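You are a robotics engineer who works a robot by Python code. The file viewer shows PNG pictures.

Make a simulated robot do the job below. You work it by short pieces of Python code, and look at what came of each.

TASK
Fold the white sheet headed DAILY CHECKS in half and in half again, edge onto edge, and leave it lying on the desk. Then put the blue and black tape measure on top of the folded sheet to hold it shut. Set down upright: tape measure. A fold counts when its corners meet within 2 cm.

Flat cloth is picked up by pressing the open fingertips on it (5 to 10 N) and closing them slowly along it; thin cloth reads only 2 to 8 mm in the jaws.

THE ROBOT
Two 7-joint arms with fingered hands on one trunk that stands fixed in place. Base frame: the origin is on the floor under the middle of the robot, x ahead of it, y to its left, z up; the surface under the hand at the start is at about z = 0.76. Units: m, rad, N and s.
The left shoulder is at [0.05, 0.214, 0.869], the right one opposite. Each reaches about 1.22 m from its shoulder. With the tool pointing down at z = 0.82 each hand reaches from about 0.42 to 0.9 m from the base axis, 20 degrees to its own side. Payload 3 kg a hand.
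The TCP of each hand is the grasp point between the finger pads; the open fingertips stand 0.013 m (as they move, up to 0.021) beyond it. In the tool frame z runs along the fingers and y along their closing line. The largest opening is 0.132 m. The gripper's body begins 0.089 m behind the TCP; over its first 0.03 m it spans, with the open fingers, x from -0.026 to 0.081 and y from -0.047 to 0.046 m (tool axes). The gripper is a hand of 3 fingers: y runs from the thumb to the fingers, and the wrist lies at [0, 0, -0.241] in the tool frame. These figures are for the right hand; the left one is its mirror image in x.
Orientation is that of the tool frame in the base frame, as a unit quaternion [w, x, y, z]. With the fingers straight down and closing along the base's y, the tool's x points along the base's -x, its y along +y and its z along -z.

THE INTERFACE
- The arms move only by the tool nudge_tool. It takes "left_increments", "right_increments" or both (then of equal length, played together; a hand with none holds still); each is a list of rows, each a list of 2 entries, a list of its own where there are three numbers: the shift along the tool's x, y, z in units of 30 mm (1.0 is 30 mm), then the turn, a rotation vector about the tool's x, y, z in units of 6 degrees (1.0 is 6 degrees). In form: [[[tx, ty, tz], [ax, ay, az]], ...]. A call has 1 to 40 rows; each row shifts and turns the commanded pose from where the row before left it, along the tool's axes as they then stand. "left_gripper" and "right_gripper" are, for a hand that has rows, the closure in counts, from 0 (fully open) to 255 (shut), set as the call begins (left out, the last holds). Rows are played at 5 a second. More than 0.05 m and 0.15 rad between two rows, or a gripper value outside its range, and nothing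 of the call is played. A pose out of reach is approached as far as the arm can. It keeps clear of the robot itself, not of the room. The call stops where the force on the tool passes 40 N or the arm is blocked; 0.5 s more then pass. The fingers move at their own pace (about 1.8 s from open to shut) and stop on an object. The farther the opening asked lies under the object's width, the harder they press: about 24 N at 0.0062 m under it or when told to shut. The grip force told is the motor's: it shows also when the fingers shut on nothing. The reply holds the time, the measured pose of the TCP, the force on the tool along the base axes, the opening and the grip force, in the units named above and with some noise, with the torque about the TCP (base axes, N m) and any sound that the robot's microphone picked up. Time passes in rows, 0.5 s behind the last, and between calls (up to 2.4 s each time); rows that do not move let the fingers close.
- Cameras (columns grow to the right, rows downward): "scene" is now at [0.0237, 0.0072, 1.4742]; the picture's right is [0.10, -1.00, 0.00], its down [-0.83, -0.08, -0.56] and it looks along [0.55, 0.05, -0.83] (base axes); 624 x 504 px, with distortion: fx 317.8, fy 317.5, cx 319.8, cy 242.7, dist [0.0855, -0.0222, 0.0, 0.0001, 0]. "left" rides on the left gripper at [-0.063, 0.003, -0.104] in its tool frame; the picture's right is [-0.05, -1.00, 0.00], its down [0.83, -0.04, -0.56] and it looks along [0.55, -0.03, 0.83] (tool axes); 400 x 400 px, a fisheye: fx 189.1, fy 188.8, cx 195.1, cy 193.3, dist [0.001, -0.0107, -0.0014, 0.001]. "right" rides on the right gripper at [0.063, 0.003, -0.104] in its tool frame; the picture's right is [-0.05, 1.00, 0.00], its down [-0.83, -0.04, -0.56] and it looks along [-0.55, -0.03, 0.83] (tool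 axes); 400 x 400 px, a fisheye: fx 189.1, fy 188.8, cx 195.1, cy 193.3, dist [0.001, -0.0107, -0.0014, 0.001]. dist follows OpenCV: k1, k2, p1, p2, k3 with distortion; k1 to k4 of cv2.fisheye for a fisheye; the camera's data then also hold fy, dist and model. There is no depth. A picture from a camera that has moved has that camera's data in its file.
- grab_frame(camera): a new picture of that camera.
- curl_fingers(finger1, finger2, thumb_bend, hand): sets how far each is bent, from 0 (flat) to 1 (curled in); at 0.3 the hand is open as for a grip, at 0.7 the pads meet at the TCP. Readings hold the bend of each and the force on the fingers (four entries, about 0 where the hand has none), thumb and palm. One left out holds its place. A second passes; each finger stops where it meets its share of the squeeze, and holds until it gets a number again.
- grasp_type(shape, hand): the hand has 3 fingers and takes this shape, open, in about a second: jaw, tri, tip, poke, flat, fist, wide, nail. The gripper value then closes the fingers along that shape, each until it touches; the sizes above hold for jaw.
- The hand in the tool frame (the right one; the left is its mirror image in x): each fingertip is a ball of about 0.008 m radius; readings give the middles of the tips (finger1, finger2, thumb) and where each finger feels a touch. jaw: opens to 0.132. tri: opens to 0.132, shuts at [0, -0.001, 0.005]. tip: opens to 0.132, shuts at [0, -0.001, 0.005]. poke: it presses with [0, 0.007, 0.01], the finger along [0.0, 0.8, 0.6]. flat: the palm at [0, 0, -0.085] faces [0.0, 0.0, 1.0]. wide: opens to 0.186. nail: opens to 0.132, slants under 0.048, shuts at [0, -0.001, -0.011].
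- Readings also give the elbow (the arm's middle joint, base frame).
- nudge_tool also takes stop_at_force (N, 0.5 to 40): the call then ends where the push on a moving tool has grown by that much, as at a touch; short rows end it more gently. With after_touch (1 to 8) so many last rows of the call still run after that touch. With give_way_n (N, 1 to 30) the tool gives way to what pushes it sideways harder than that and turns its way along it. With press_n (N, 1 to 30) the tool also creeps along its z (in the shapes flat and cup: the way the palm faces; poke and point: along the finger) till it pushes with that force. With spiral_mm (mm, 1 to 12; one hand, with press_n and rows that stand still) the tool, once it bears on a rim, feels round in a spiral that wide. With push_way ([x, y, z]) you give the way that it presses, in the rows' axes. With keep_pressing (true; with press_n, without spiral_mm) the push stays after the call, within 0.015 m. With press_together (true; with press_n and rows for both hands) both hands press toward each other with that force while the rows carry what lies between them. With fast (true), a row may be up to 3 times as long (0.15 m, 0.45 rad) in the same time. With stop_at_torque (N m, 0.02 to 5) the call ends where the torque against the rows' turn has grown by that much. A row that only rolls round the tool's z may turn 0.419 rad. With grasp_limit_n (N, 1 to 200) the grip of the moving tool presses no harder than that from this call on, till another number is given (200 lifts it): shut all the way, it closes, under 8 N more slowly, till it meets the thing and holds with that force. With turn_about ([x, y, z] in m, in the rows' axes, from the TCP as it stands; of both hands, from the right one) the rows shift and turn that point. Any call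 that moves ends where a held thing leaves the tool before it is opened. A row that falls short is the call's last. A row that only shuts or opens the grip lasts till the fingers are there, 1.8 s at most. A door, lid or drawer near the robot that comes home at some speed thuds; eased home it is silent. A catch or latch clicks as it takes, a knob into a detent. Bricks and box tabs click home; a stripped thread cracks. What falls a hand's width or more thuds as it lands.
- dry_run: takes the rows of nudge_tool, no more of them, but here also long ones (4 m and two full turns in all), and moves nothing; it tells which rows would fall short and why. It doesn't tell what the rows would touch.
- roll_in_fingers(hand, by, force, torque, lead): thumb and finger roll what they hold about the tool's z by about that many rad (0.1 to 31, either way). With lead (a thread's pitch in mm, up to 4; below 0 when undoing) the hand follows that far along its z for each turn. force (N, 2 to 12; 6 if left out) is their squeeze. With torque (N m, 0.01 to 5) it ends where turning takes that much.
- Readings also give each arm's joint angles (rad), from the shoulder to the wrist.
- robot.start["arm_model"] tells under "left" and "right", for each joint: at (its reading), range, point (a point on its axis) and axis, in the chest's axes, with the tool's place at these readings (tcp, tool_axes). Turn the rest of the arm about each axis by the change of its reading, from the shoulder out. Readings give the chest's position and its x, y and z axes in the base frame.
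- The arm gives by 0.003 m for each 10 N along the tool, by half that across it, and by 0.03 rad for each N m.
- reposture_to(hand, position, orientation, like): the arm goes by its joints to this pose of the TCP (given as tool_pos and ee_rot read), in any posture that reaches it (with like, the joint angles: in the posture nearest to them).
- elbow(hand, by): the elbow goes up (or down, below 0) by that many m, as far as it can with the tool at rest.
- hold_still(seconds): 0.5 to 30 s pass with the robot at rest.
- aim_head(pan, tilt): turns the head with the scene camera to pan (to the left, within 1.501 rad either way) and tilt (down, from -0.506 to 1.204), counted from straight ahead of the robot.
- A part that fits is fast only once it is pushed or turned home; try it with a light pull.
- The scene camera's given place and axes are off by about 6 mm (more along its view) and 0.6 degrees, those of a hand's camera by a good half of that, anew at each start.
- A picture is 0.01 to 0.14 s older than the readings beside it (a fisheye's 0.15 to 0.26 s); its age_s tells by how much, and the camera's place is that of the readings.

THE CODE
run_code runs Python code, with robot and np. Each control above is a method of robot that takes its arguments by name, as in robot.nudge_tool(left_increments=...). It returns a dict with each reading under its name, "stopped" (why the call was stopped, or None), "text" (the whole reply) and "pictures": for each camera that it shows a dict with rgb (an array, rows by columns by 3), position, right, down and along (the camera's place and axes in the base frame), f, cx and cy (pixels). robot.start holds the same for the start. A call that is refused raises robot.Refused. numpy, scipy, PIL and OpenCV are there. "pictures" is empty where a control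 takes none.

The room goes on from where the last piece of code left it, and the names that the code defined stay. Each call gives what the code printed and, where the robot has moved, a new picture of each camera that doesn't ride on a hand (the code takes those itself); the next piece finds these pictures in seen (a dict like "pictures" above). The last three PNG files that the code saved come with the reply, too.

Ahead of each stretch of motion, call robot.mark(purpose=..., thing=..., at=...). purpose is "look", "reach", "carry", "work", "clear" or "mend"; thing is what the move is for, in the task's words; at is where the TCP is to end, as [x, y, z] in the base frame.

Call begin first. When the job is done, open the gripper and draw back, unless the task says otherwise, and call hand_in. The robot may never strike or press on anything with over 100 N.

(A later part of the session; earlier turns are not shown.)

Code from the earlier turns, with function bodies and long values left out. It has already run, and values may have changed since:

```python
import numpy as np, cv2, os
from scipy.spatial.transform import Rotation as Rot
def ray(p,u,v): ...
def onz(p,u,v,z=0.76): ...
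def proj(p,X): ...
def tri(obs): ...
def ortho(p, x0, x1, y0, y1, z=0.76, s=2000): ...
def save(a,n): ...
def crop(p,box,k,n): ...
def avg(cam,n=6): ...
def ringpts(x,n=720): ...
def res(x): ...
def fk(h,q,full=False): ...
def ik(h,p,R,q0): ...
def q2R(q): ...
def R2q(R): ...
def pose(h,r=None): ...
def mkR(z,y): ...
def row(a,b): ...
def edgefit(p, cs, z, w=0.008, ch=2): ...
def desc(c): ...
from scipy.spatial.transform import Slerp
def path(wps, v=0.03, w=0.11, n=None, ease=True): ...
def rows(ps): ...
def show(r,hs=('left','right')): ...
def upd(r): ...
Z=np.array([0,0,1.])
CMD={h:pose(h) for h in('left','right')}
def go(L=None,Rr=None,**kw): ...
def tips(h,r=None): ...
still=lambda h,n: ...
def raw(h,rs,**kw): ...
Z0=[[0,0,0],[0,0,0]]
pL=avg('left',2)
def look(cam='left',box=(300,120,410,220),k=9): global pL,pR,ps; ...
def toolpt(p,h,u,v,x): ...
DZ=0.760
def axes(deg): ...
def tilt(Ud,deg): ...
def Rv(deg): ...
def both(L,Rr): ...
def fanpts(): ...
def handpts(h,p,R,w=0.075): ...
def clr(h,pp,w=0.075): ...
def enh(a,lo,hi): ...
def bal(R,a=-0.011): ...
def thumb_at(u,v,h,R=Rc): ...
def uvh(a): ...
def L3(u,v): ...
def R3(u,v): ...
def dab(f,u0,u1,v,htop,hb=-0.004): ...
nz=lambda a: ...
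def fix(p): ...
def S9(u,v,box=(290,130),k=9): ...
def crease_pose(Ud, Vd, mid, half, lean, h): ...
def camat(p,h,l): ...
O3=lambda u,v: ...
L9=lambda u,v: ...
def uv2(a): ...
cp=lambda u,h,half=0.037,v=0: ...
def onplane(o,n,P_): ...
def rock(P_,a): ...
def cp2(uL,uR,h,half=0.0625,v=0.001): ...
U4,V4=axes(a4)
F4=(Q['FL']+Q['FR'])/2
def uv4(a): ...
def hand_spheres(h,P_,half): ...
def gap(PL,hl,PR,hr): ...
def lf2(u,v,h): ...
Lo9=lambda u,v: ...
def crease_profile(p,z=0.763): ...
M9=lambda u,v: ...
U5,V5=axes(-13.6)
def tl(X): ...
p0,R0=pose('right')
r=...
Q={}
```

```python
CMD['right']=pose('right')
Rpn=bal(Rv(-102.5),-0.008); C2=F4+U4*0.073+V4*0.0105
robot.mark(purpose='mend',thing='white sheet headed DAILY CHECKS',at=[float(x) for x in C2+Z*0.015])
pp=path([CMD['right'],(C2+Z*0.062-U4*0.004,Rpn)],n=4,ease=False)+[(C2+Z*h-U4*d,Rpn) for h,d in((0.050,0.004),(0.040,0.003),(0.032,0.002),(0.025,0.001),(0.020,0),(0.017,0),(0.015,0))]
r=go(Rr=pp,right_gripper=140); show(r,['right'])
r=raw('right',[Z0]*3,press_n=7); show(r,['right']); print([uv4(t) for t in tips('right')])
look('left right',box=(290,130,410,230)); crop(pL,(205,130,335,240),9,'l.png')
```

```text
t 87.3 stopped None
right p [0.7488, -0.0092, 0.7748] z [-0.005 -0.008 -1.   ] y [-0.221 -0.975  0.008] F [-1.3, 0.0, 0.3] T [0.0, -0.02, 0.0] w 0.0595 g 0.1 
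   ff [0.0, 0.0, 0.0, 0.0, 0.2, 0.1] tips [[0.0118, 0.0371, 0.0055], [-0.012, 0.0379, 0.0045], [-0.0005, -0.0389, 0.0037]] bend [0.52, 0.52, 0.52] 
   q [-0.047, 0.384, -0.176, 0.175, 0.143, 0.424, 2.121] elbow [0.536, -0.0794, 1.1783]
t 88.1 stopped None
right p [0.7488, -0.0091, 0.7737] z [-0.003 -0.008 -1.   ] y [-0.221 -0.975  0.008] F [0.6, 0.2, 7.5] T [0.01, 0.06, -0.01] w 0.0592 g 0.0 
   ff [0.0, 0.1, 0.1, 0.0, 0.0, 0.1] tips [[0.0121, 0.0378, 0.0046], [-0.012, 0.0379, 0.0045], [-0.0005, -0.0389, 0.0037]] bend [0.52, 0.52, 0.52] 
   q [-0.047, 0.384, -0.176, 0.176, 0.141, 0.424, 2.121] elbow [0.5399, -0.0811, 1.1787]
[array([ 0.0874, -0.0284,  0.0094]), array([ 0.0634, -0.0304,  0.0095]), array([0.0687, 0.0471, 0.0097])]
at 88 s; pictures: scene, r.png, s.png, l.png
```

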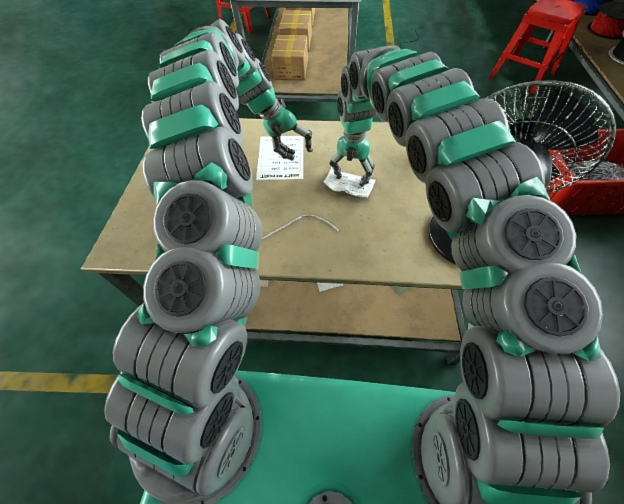

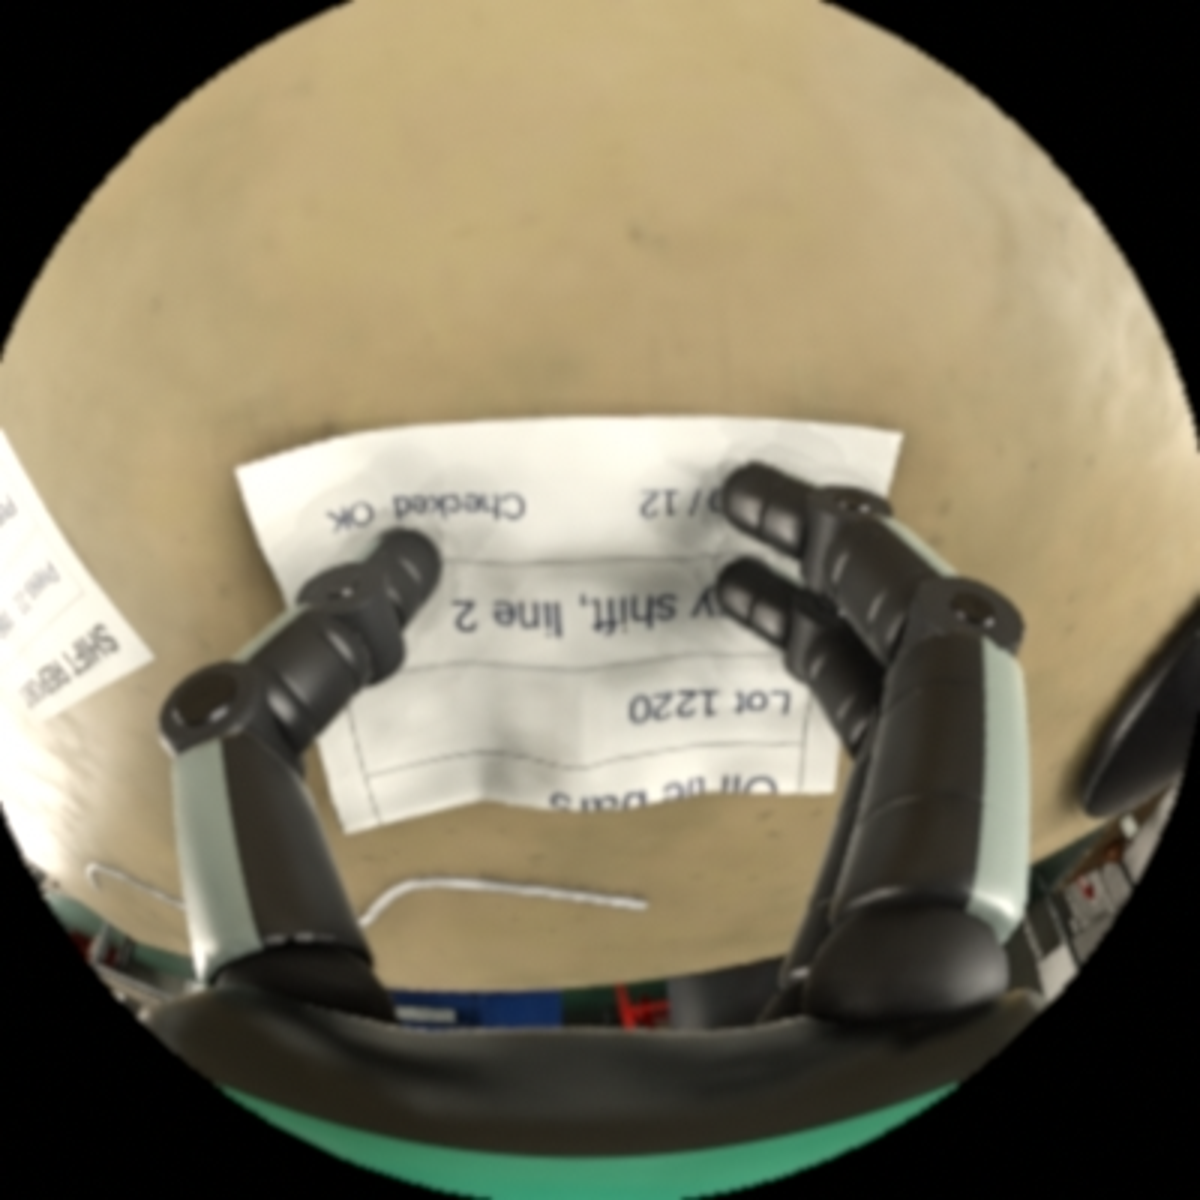

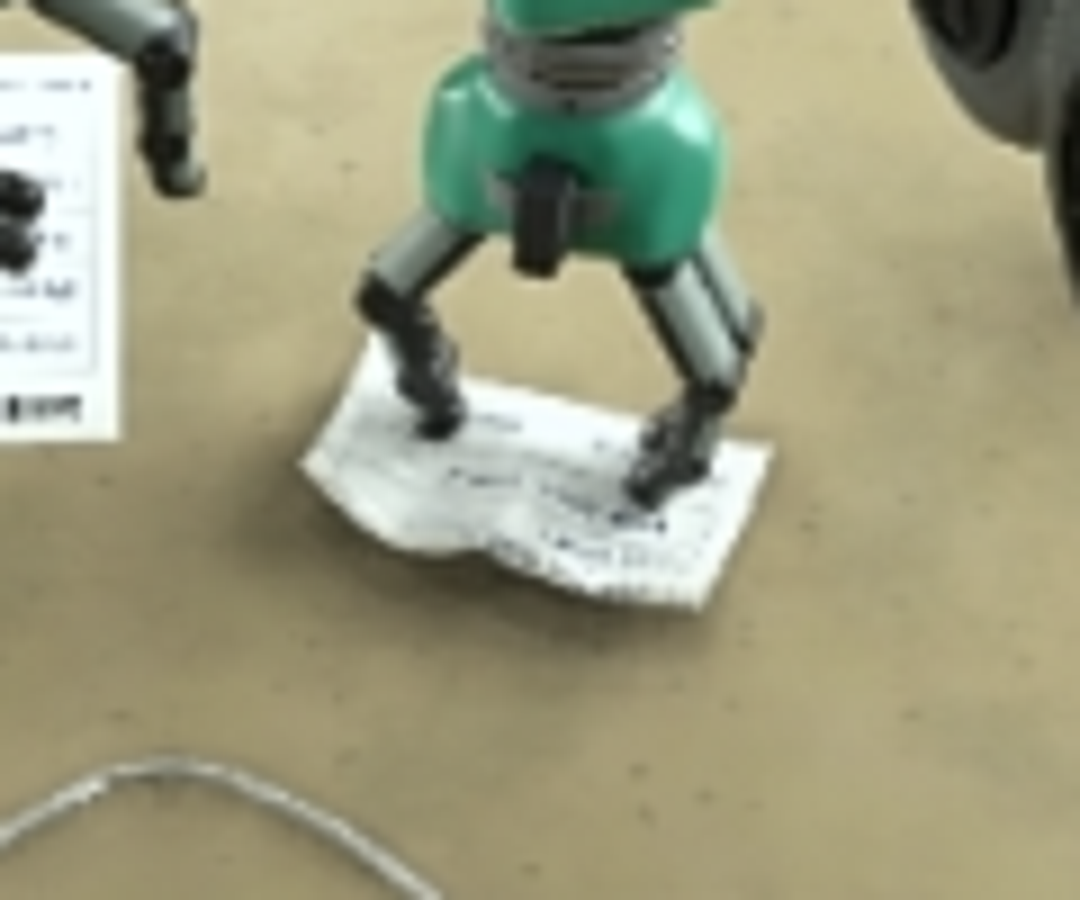

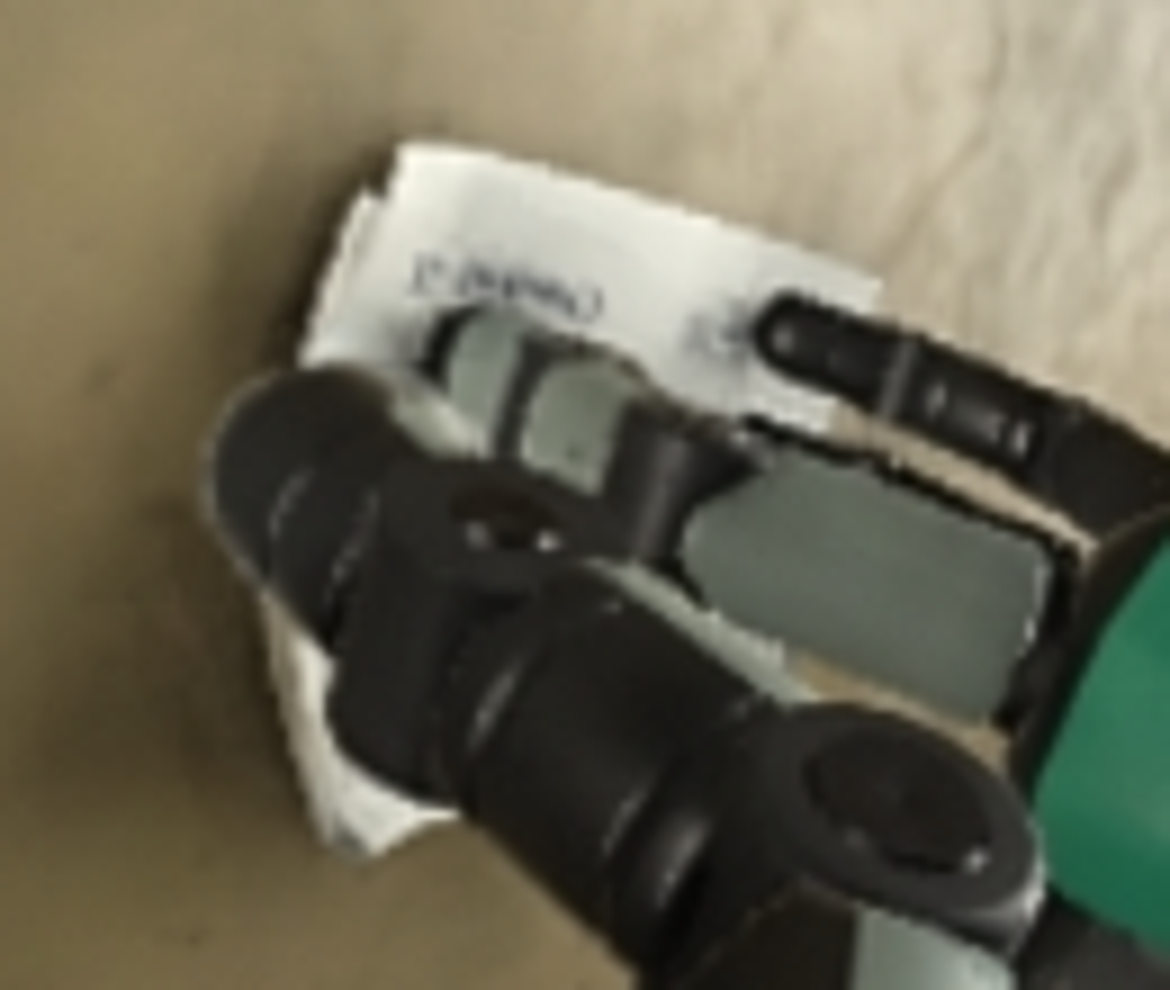

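```python
print('corners',tl(onz(*R3(237,468),0.768)),tl(onz(*R3(903,434),0.763)),'edge',tl(onz(*R3(420,424),0.763)),tl(onz(*R3(750,418),0.763)),'line',tl(onz(*R3(445,562),0.763)),tl(onz(*R3(715,562),0.763)),'balls',tl(onz(*R3(407,563),0.769)),tl(onz(*R3(755,495),0.769)),tl(onz(*R3(747,588),0.769)))
print('k',tl(onz(*R3(805,660),0.766)))
robot.mark(purpose='work',thing='white sheet headed DAILY CHECKS',at=[float(x) for x in CMD['right'][0]])
r=raw('right',[Z0]*3,press_n=8,right_gripper=156,grasp_limit_n=7.5); show(r,['right'])
look('left right',box=(290,130,410,230)); crop(pL,(205,130,335,240),9,'l.png')
```

```text
corners [ 0.0281 -0.0826  0.005 ] [0.0255 0.0741 0.0113] edge [ 0.0308 -0.0361  0.0104] [0.0283 0.0349 0.011 ] line [-0.0044 -0.0365  0.0104] [-0.0081  0.0291  0.0109] balls [-0.0005 -0.0438  0.0043] [0.0126 0.0356 0.005 ] [-0.0121  0.0362  0.005 ]
k [-0.0401  0.0576  0.0082]
t 89.4 stopped None
right p [0.7481, -0.0085, 0.7747] z [-0.003 -0.008 -1.   ] y [-0.221 -0.975  0.008] F [-1.0, -1.2, 9.9] T [-0.02, 0.01, 0.04] w 0.0438 g 1.6 
   ff [0.0, 0.0, 0.1, 0.0, 0.1, 0.1] tips [[0.0125, 0.0288, 0.0049], [-0.0118, 0.0304, 0.005], [0.0004, -0.028, 0.0029]] bend [0.58, 0.57, 0.57] 
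   q [-0.047, 0.384, -0.176, 0.176, 0.143, 0.422, 2.119] elbow [0.5402, -0.0776, 1.1764]
at 89 s; pictures: scene, r.png, s.png, l.png
```

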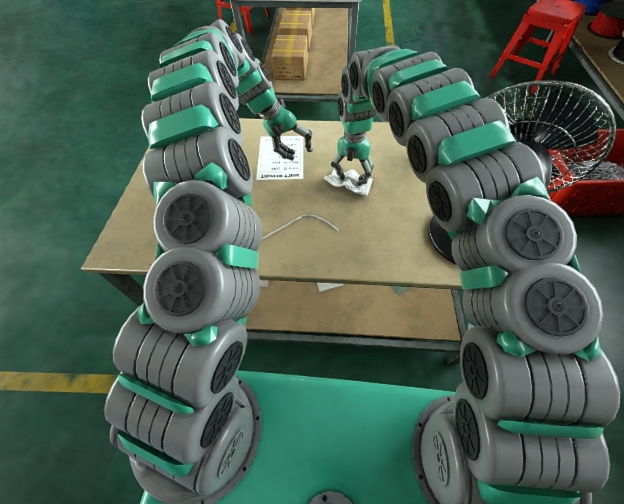

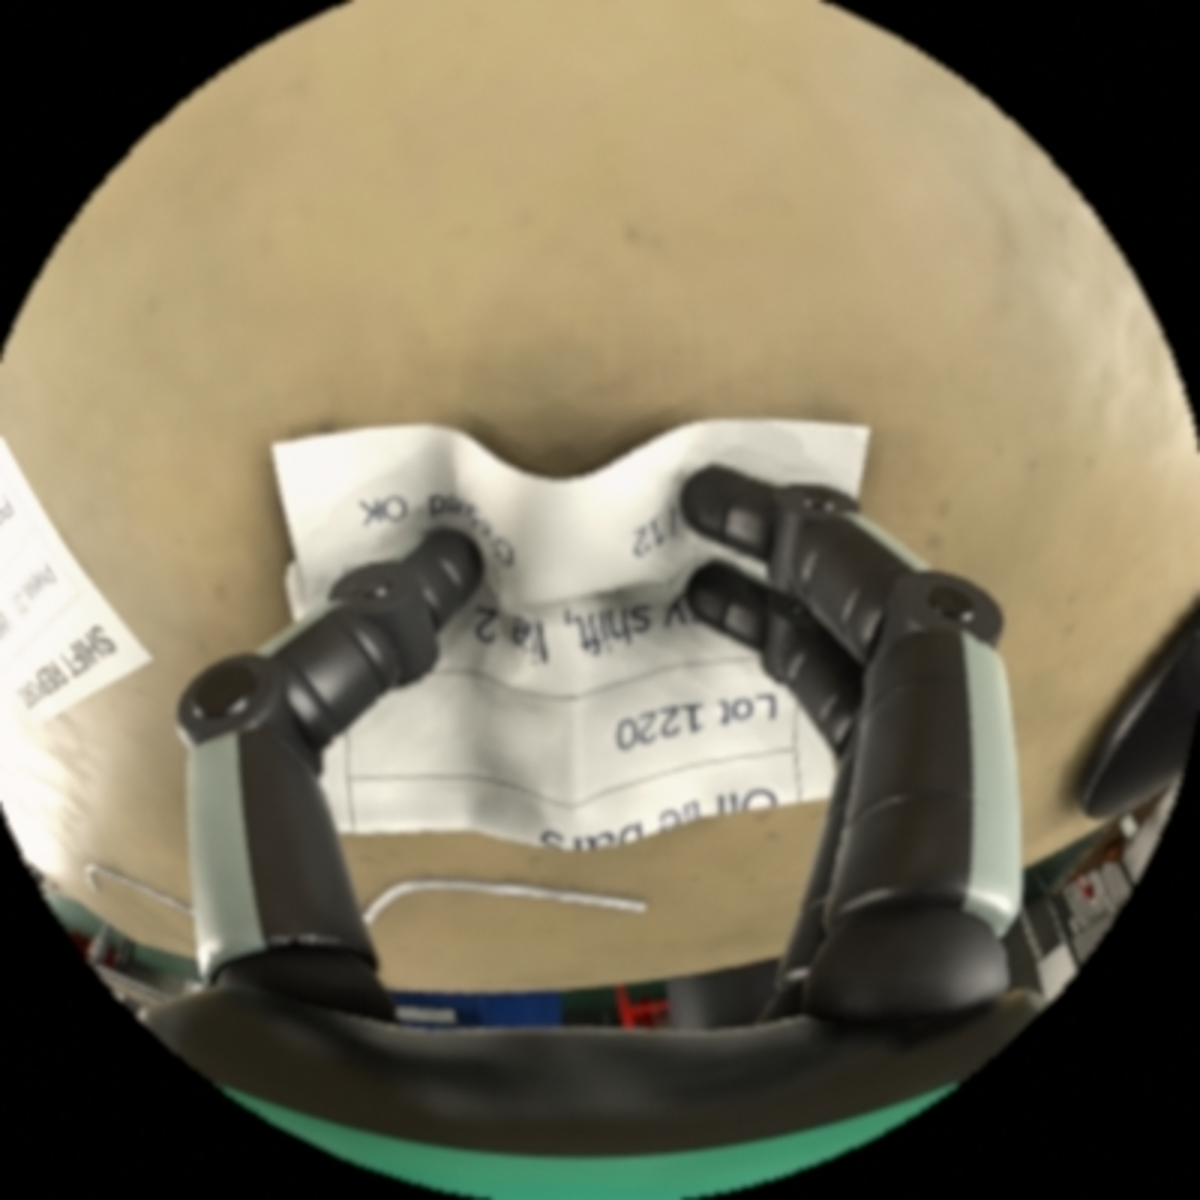

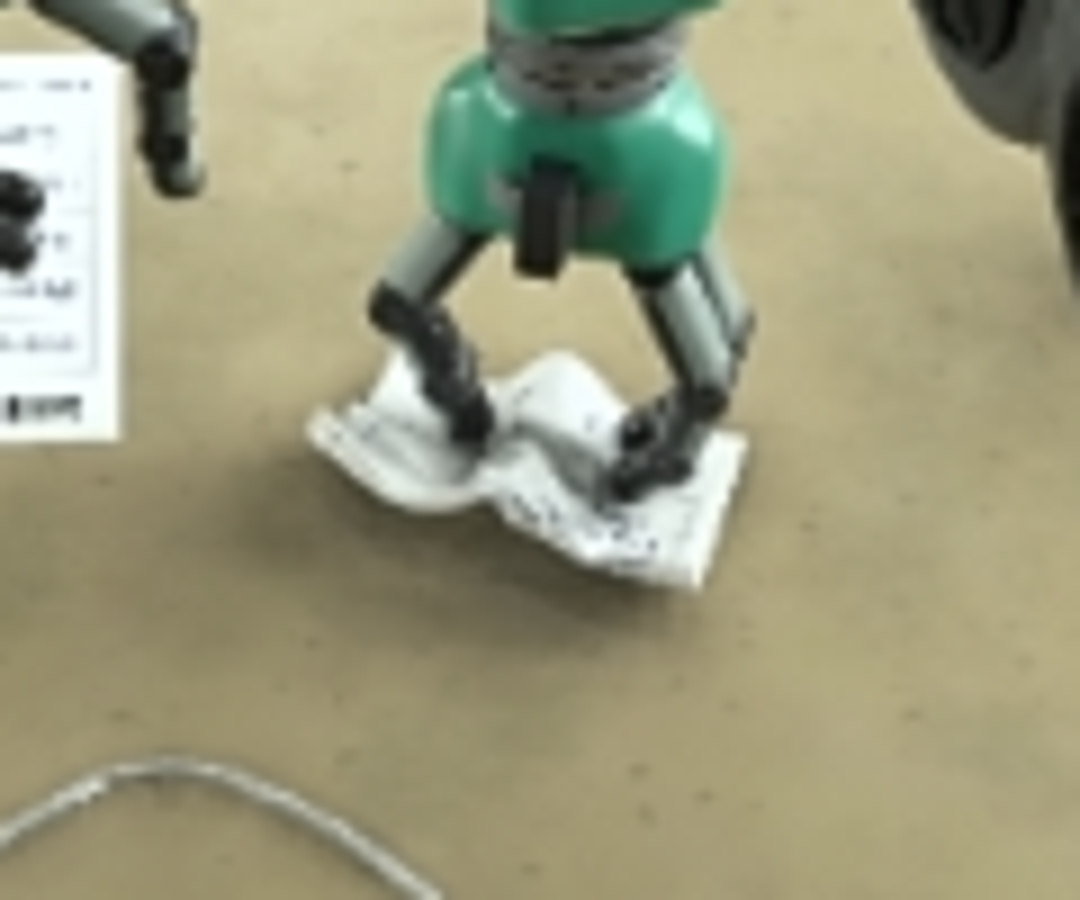

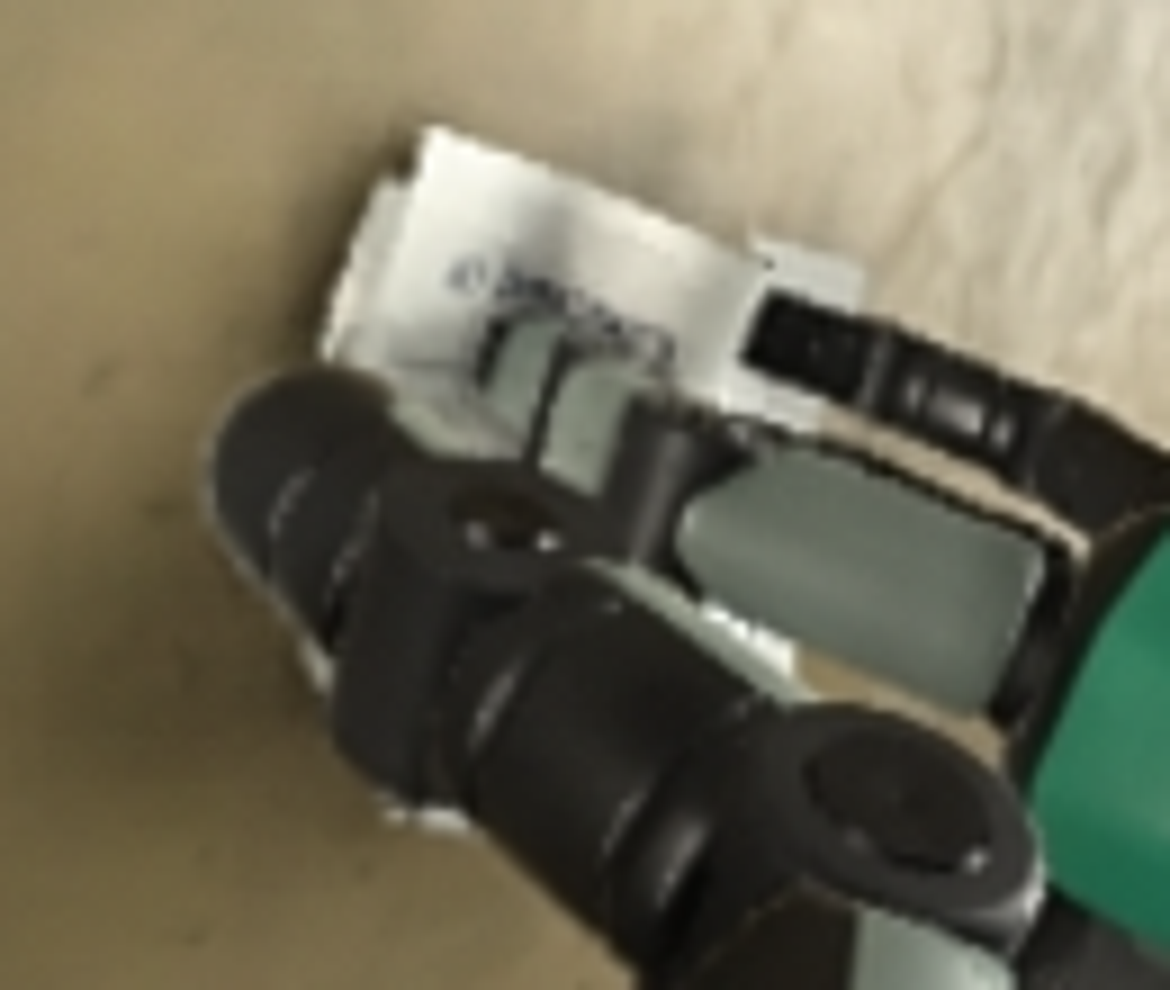

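```python
Q={}
for nm,obs in dict(FL=[R3(325,835),S9(305,432),M9(385,822)],FR=[R3(838,792),S9(700,587)],peak=[R3(575,852),S9(490,495)],vl=[R3(455,829),S9(415,513)],vr=[R3(700,820),S9(590,567)],top=[R3(560,480),S9(555,350)]).items():
    X,e=tri(obs);Q[nm]=X;print(nm,X.round(4),uv4(X),e)
print([uv4(t) for t in tips('right')])
U6,V6=axes(-12.8); PR=pose('right'); C6=PR[0].copy(); C6[2]=DZ
def uv6(a): return np.round([(a-C6)@U6,(a-C6)@V6,a[2]-DZ],4)
print({k:uv6(Q[k]) for k in Q})
def lpose(u,v,h,half,lean,Ud=None,Vd=None,C=None):
    # left hand, fingers on the left, camera far: thumb and near finger level on a line along V
    Ud=U6 if Ud is None else Ud; Vd=V6 if Vd is None else Vd; C=C6 if C is None else C
    th=np.array([0,-half-0.001,0.0036]); f2=np.array([0.012,half,0.005]); a=nz(f2-th); zt=np.array([0,0,1.]); zt=nz(zt-a*(zt@a))
    A=np.stack([a,zt,np.cross(a,zt)],1); l=np.radians(lean); zb=-Z*np.cos(l)+Ud*np.sin(l); B=np.stack([Vd,zb,np.cross(Vd,zb)],1)
    R=B@A.T; return (C+Ud*u+Vd*v+Z*(h+0.008)-R@((th+f2)/2),R)
for lean in(35,40,45,50): print(lean,[gap(lpose(u,0,h,0.043,lean),0.043,PR,0.029) for u,h in((-0.052,0.06),(-0.055,0.035),(-0.064,0))])
```

```text
FL [0.7116 0.0721 0.8042] [0.0126 0.0748 0.0442] [0.0049 0.0031 0.0054]
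FR [ 0.665  -0.0598  0.7907] [ 0.0074 -0.0649  0.0307] [0.0019 0.0019]
peak [0.6849 0.0115 0.8046] [0.0052 0.009  0.0446] [0.0001 0.0001]
vl [0.6881 0.04   0.7942] [-0.0002  0.0372  0.0342] [0.0053 0.0053]
vr [ 0.669  -0.0215  0.7916] [-0.0002 -0.0272  0.0316] [0.001 0.001]
top [ 0.7741 -0.009   0.7849] [0.0965 0.0161 0.0249] [0.0027 0.0027]
[array([ 0.0862, -0.019 ,  0.01  ]), array([ 0.0622, -0.0225,  0.01  ]), array([0.0697, 0.0367, 0.0116])]
{'FL': array([-0.0535,  0.0705,  0.0442]), 'FR': array([-0.0697, -0.0684,  0.0307]), 'peak': array([-0.066 ,  0.0055,  0.0446]), 'vl': array([-0.0693,  0.034 ,  0.0342]), 'vr': array([-0.0743, -0.0302,  0.0316]), 'top': array([0.0255, 0.0053, 0.0249])}
35 [-0.012, 0.002, 0.001]
40 [-0.0, 0.013, 0.012]
45 [0.011, 0.021, 0.024]
50 [0.018, 0.022, 0.031]
at 89 s; pictures: none, as the robot has not moved
```

```python
CMD['left']=pose('left')
lp=lambda u,h,half=0.043,v=0.001:lpose(u,v,h,half,47)
w1=lp(-0.075,0.07,v=0.12); w1=(w1[0],Slerp([0,1],Rot.from_matrix([CMD['left'][1],w1[1]]))(0.6).as_matrix())
Lp=path([CMD['left'],w1,lp(-0.075,0.068,v=0.025),lp(-0.062,0.052)],v=0.03,w=0.12)
dn=[lp(-0.060,0.040),lp(-0.060,0.031),lp(-0.061,0.023),lp(-0.063,0.015),lp(-0.064,0.008),lp(-0.065,0.003),lp(-0.065,0.0)]
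print([gap(q,0.043,PR,0.029) for q in Lp+dn]); d=robot.dry_run(left_increments=rows(Lp+dn))['text']; print(d)
```

```text
[0.065, 0.063, 0.058, 0.056, 0.057, 0.059, 0.059, 0.049, 0.04, 0.035, 0.029, 0.028, 0.026, 0.026, 0.027, 0.029, 0.029, 0.029, 0.029]
every row is in reach
left fingertips at the last pose, as now bent (base frame): [[0.707, 0.031, 0.783], [0.69, 0.037, 0.767], [0.679, -0.024, 0.769]]
at 89 s; pictures: scene
```

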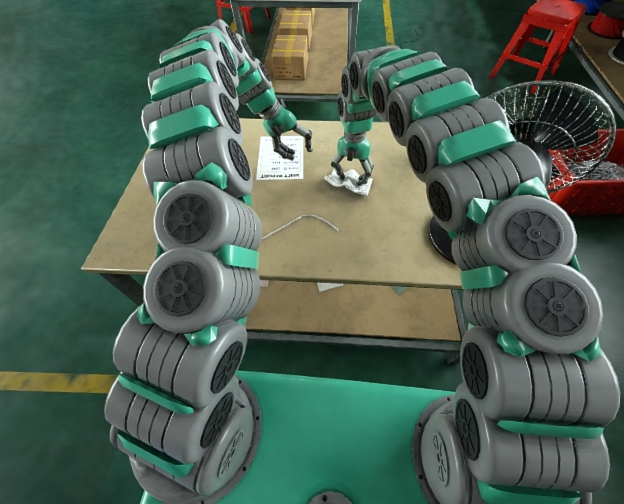

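```python
robot.mark(purpose='mend',thing='white sheet headed DAILY CHECKS',at=[float(x) for x in dn[-1][0]])
r=go(L=Lp+[dn[0]],left_gripper=120); show(r); print([uv6(t) for t in tips('left')])
look('left right',box=(290,130,410,230))
```

```text
t 92.3 stopped None
left p [0.6899, 0.0048, 0.8176] z [ 0.712 -0.142 -0.688] y [0.295 0.949 0.109] F [-0.2, 0.0, 0.8] T [0.01, -0.05, 0.01] w 0.0691 g 0.1 
   ff [0.1, 0.1, 0.0, 0.0, 0.0, 0.0] tips [[-0.0117, 0.0422, 0.0051], [0.0113, 0.0428, 0.0049], [0.0001, -0.0444, 0.0042]] bend [0.49, 0.49, 0.49] 
   q [-0.36, 0.209, -0.058, 0.555, 0.206, -0.169, 1.466] elbow [0.3993, 0.0559, 1.2446]
right p [0.7482, -0.0087, 0.7749] z [-0.003 -0.012 -1.   ] y [-0.219 -0.976  0.012] F [-1.0, -0.2, 9.5] T [-0.16, 0.06, 0.01] w 0.0438 g 0.4 
   ff [0.0, 0.0, 0.1, 0.0, 0.1, 0.0] tips [[0.0125, 0.0288, 0.0049], [-0.0118, 0.0304, 0.005], [0.0, -0.0296, 0.003]] bend [0.58, 0.57, 0.57] 
   q [-0.047, 0.384, -0.176, 0.176, 0.14, 0.424, 2.122] elbow [0.5399, -0.0771, 1.1793]
[array([-0.0447,  0.0404,  0.0671]), array([-0.0606,  0.0441,  0.0508]), array([-0.0601, -0.0438,  0.0498])]
at 92 s; pictures: scene, l.png, r.png, s.png
```

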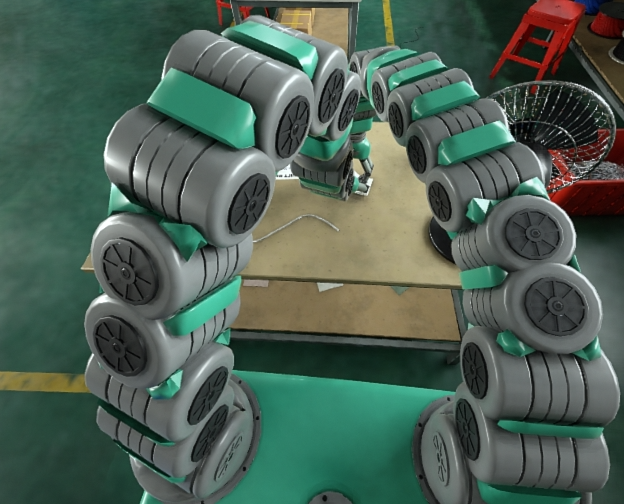

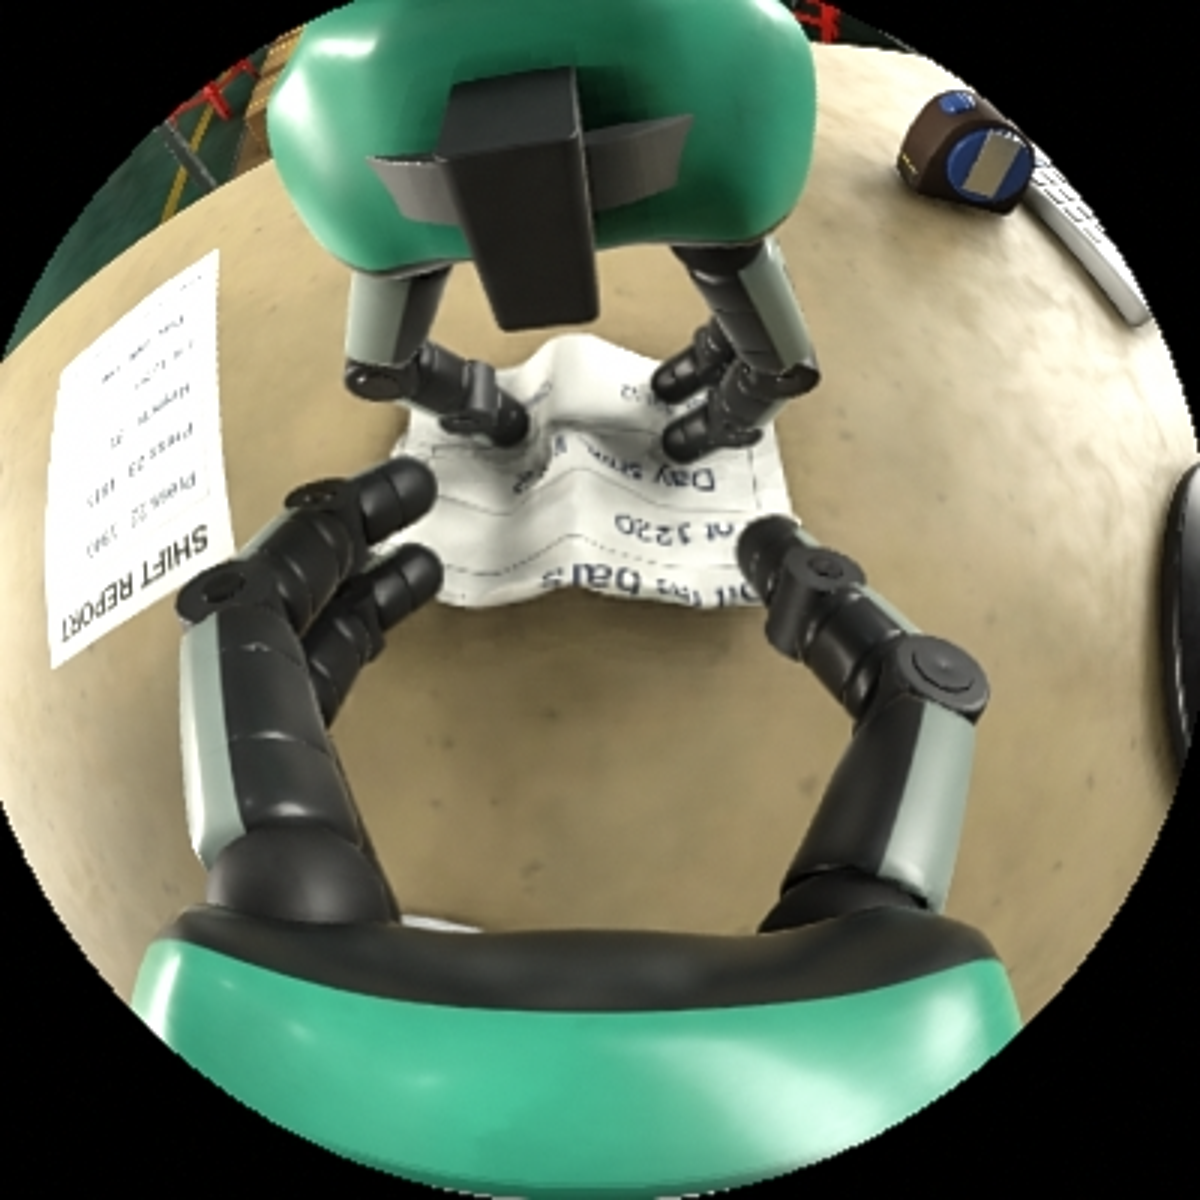

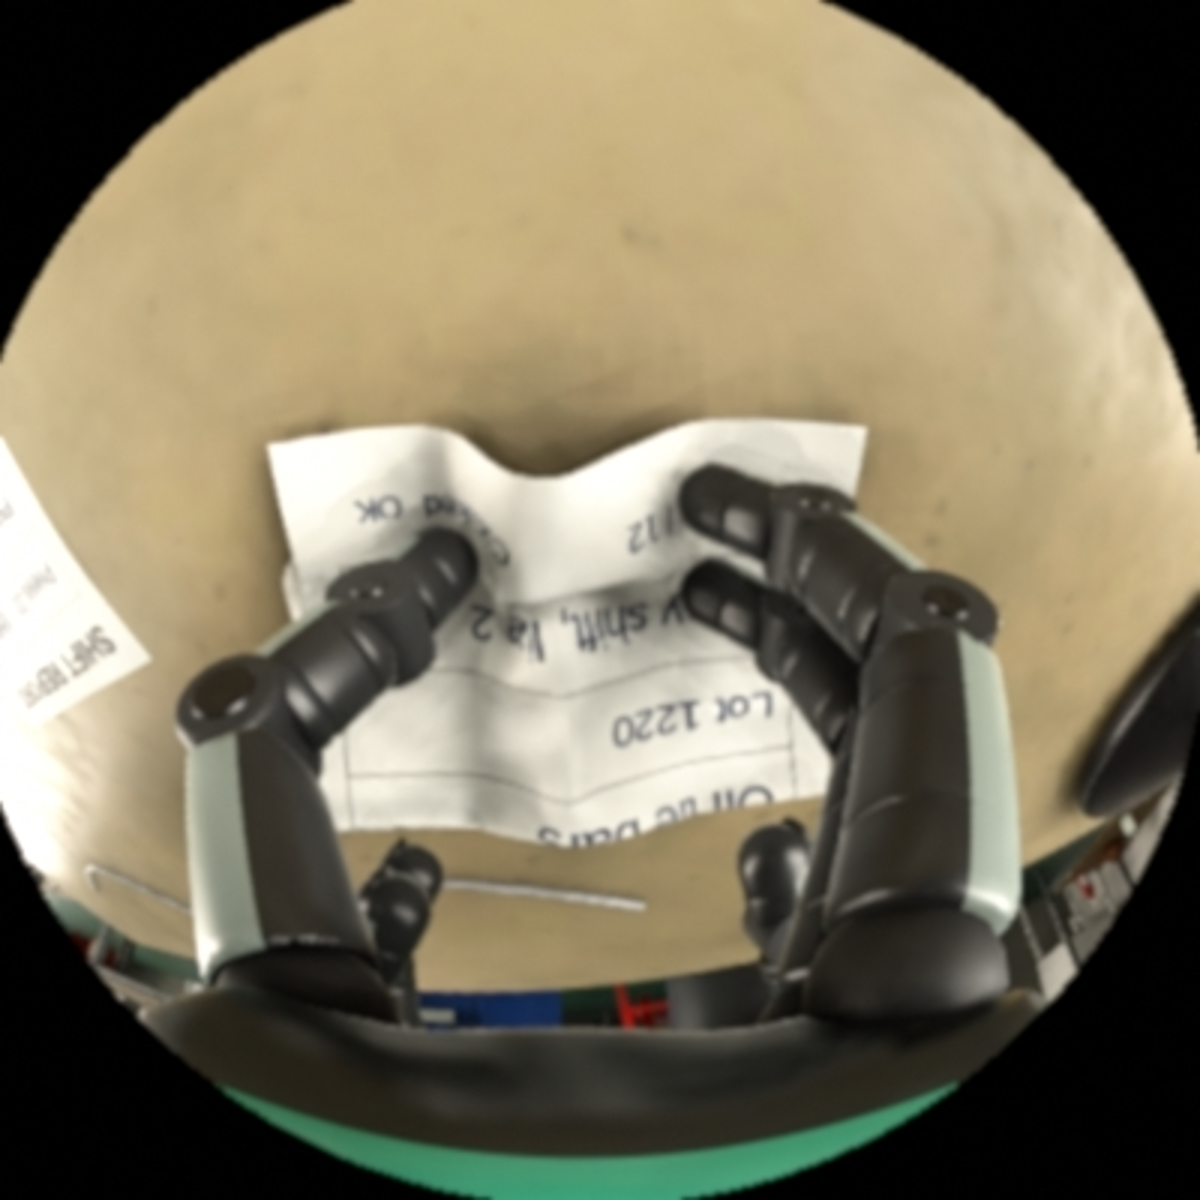

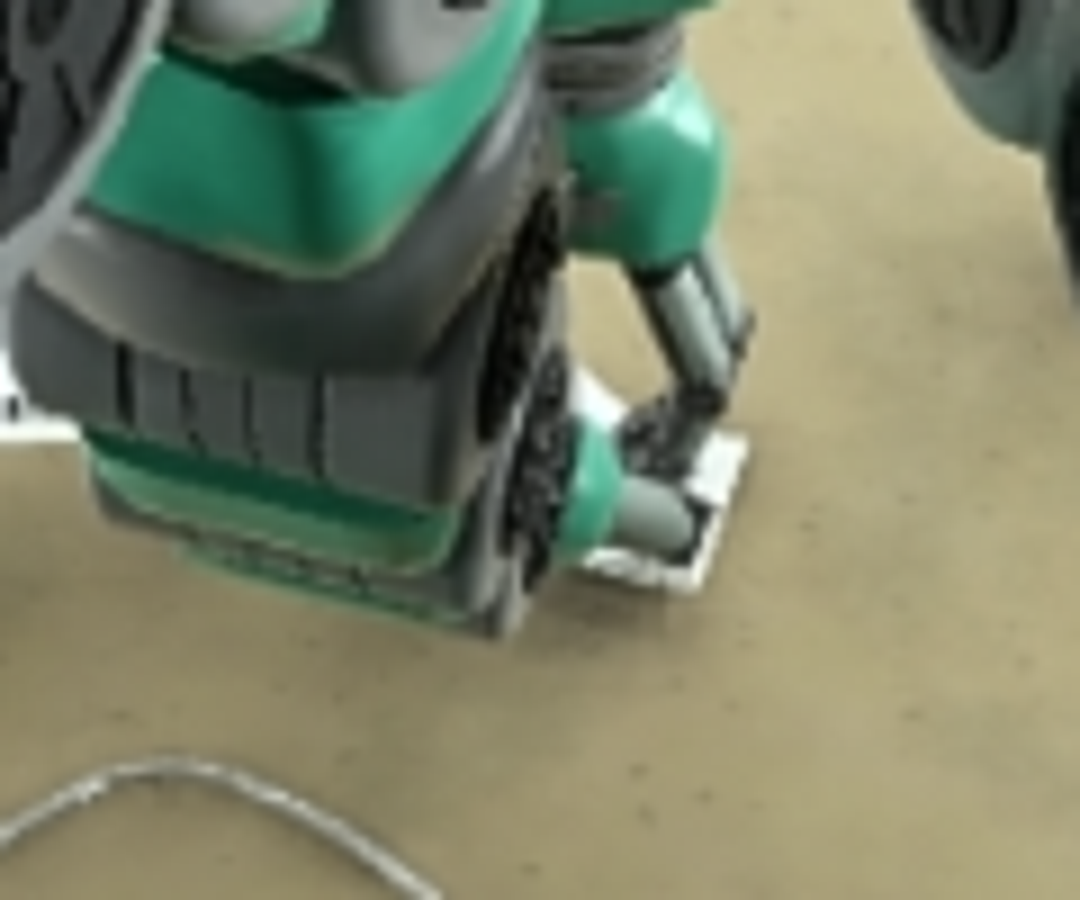

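```python
dn=[lp(-0.056,0.034),lp(-0.055,0.028),lp(-0.057,0.021),lp(-0.060,0.014),lp(-0.062,0.008),lp(-0.063,0.003),lp(-0.063,-0.001),lp(-0.063,-0.003)]
r=go(L=[CMD['left']]+dn); show(r); print([uv6(t) for t in tips('left')])
look('left right',box=(290,130,410,230))
```

```text
t 94.3 stopped None
left p [0.6869, 0.0054, 0.7771] z [ 0.714 -0.154 -0.683] y [0.296 0.95  0.096] F [-1.1, 0.1, 14.6] T [-0.49, 0.13, -0.15] w 0.0684 g 0.1 
   ff [0.0, 1.1, 0.0, 0.1, 12.9, 0.1] tips [[-0.0117, 0.0422, 0.0051], [0.0113, 0.0428, 0.0049], [0.0006, -0.0431, 0.0046]] bend [0.49, 0.49, 0.5] 
   q [-0.363, 0.237, -0.03, 0.56, 0.18, -0.209, 1.456] elbow [0.4198, 0.0595, 1.2121]
right p [0.7482, -0.0087, 0.7749] z [-0.003 -0.012 -1.   ] y [-0.219 -0.976  0.012] F [-1.2, 0.1, 7.7] T [-0.11, 0.1, 0.05] w 0.0438 g 0.6 
   ff [0.1, 0.0, 0.1, 0.0, 0.1, 0.0] tips [[0.0125, 0.0288, 0.0049], [-0.0118, 0.0304, 0.005], [0.0, -0.0296, 0.003]] bend [0.58, 0.57, 0.56] 
   q [-0.047, 0.384, -0.176, 0.176, 0.14, 0.424, 2.121] elbow [0.5399, -0.0771, 1.1793]
[array([-0.0478,  0.0405,  0.0261]), array([-0.0635,  0.0439,  0.0097]), array([-0.0632, -0.0427,  0.0094])]
at 94 s; pictures: scene, l.png, r.png, s.png
```

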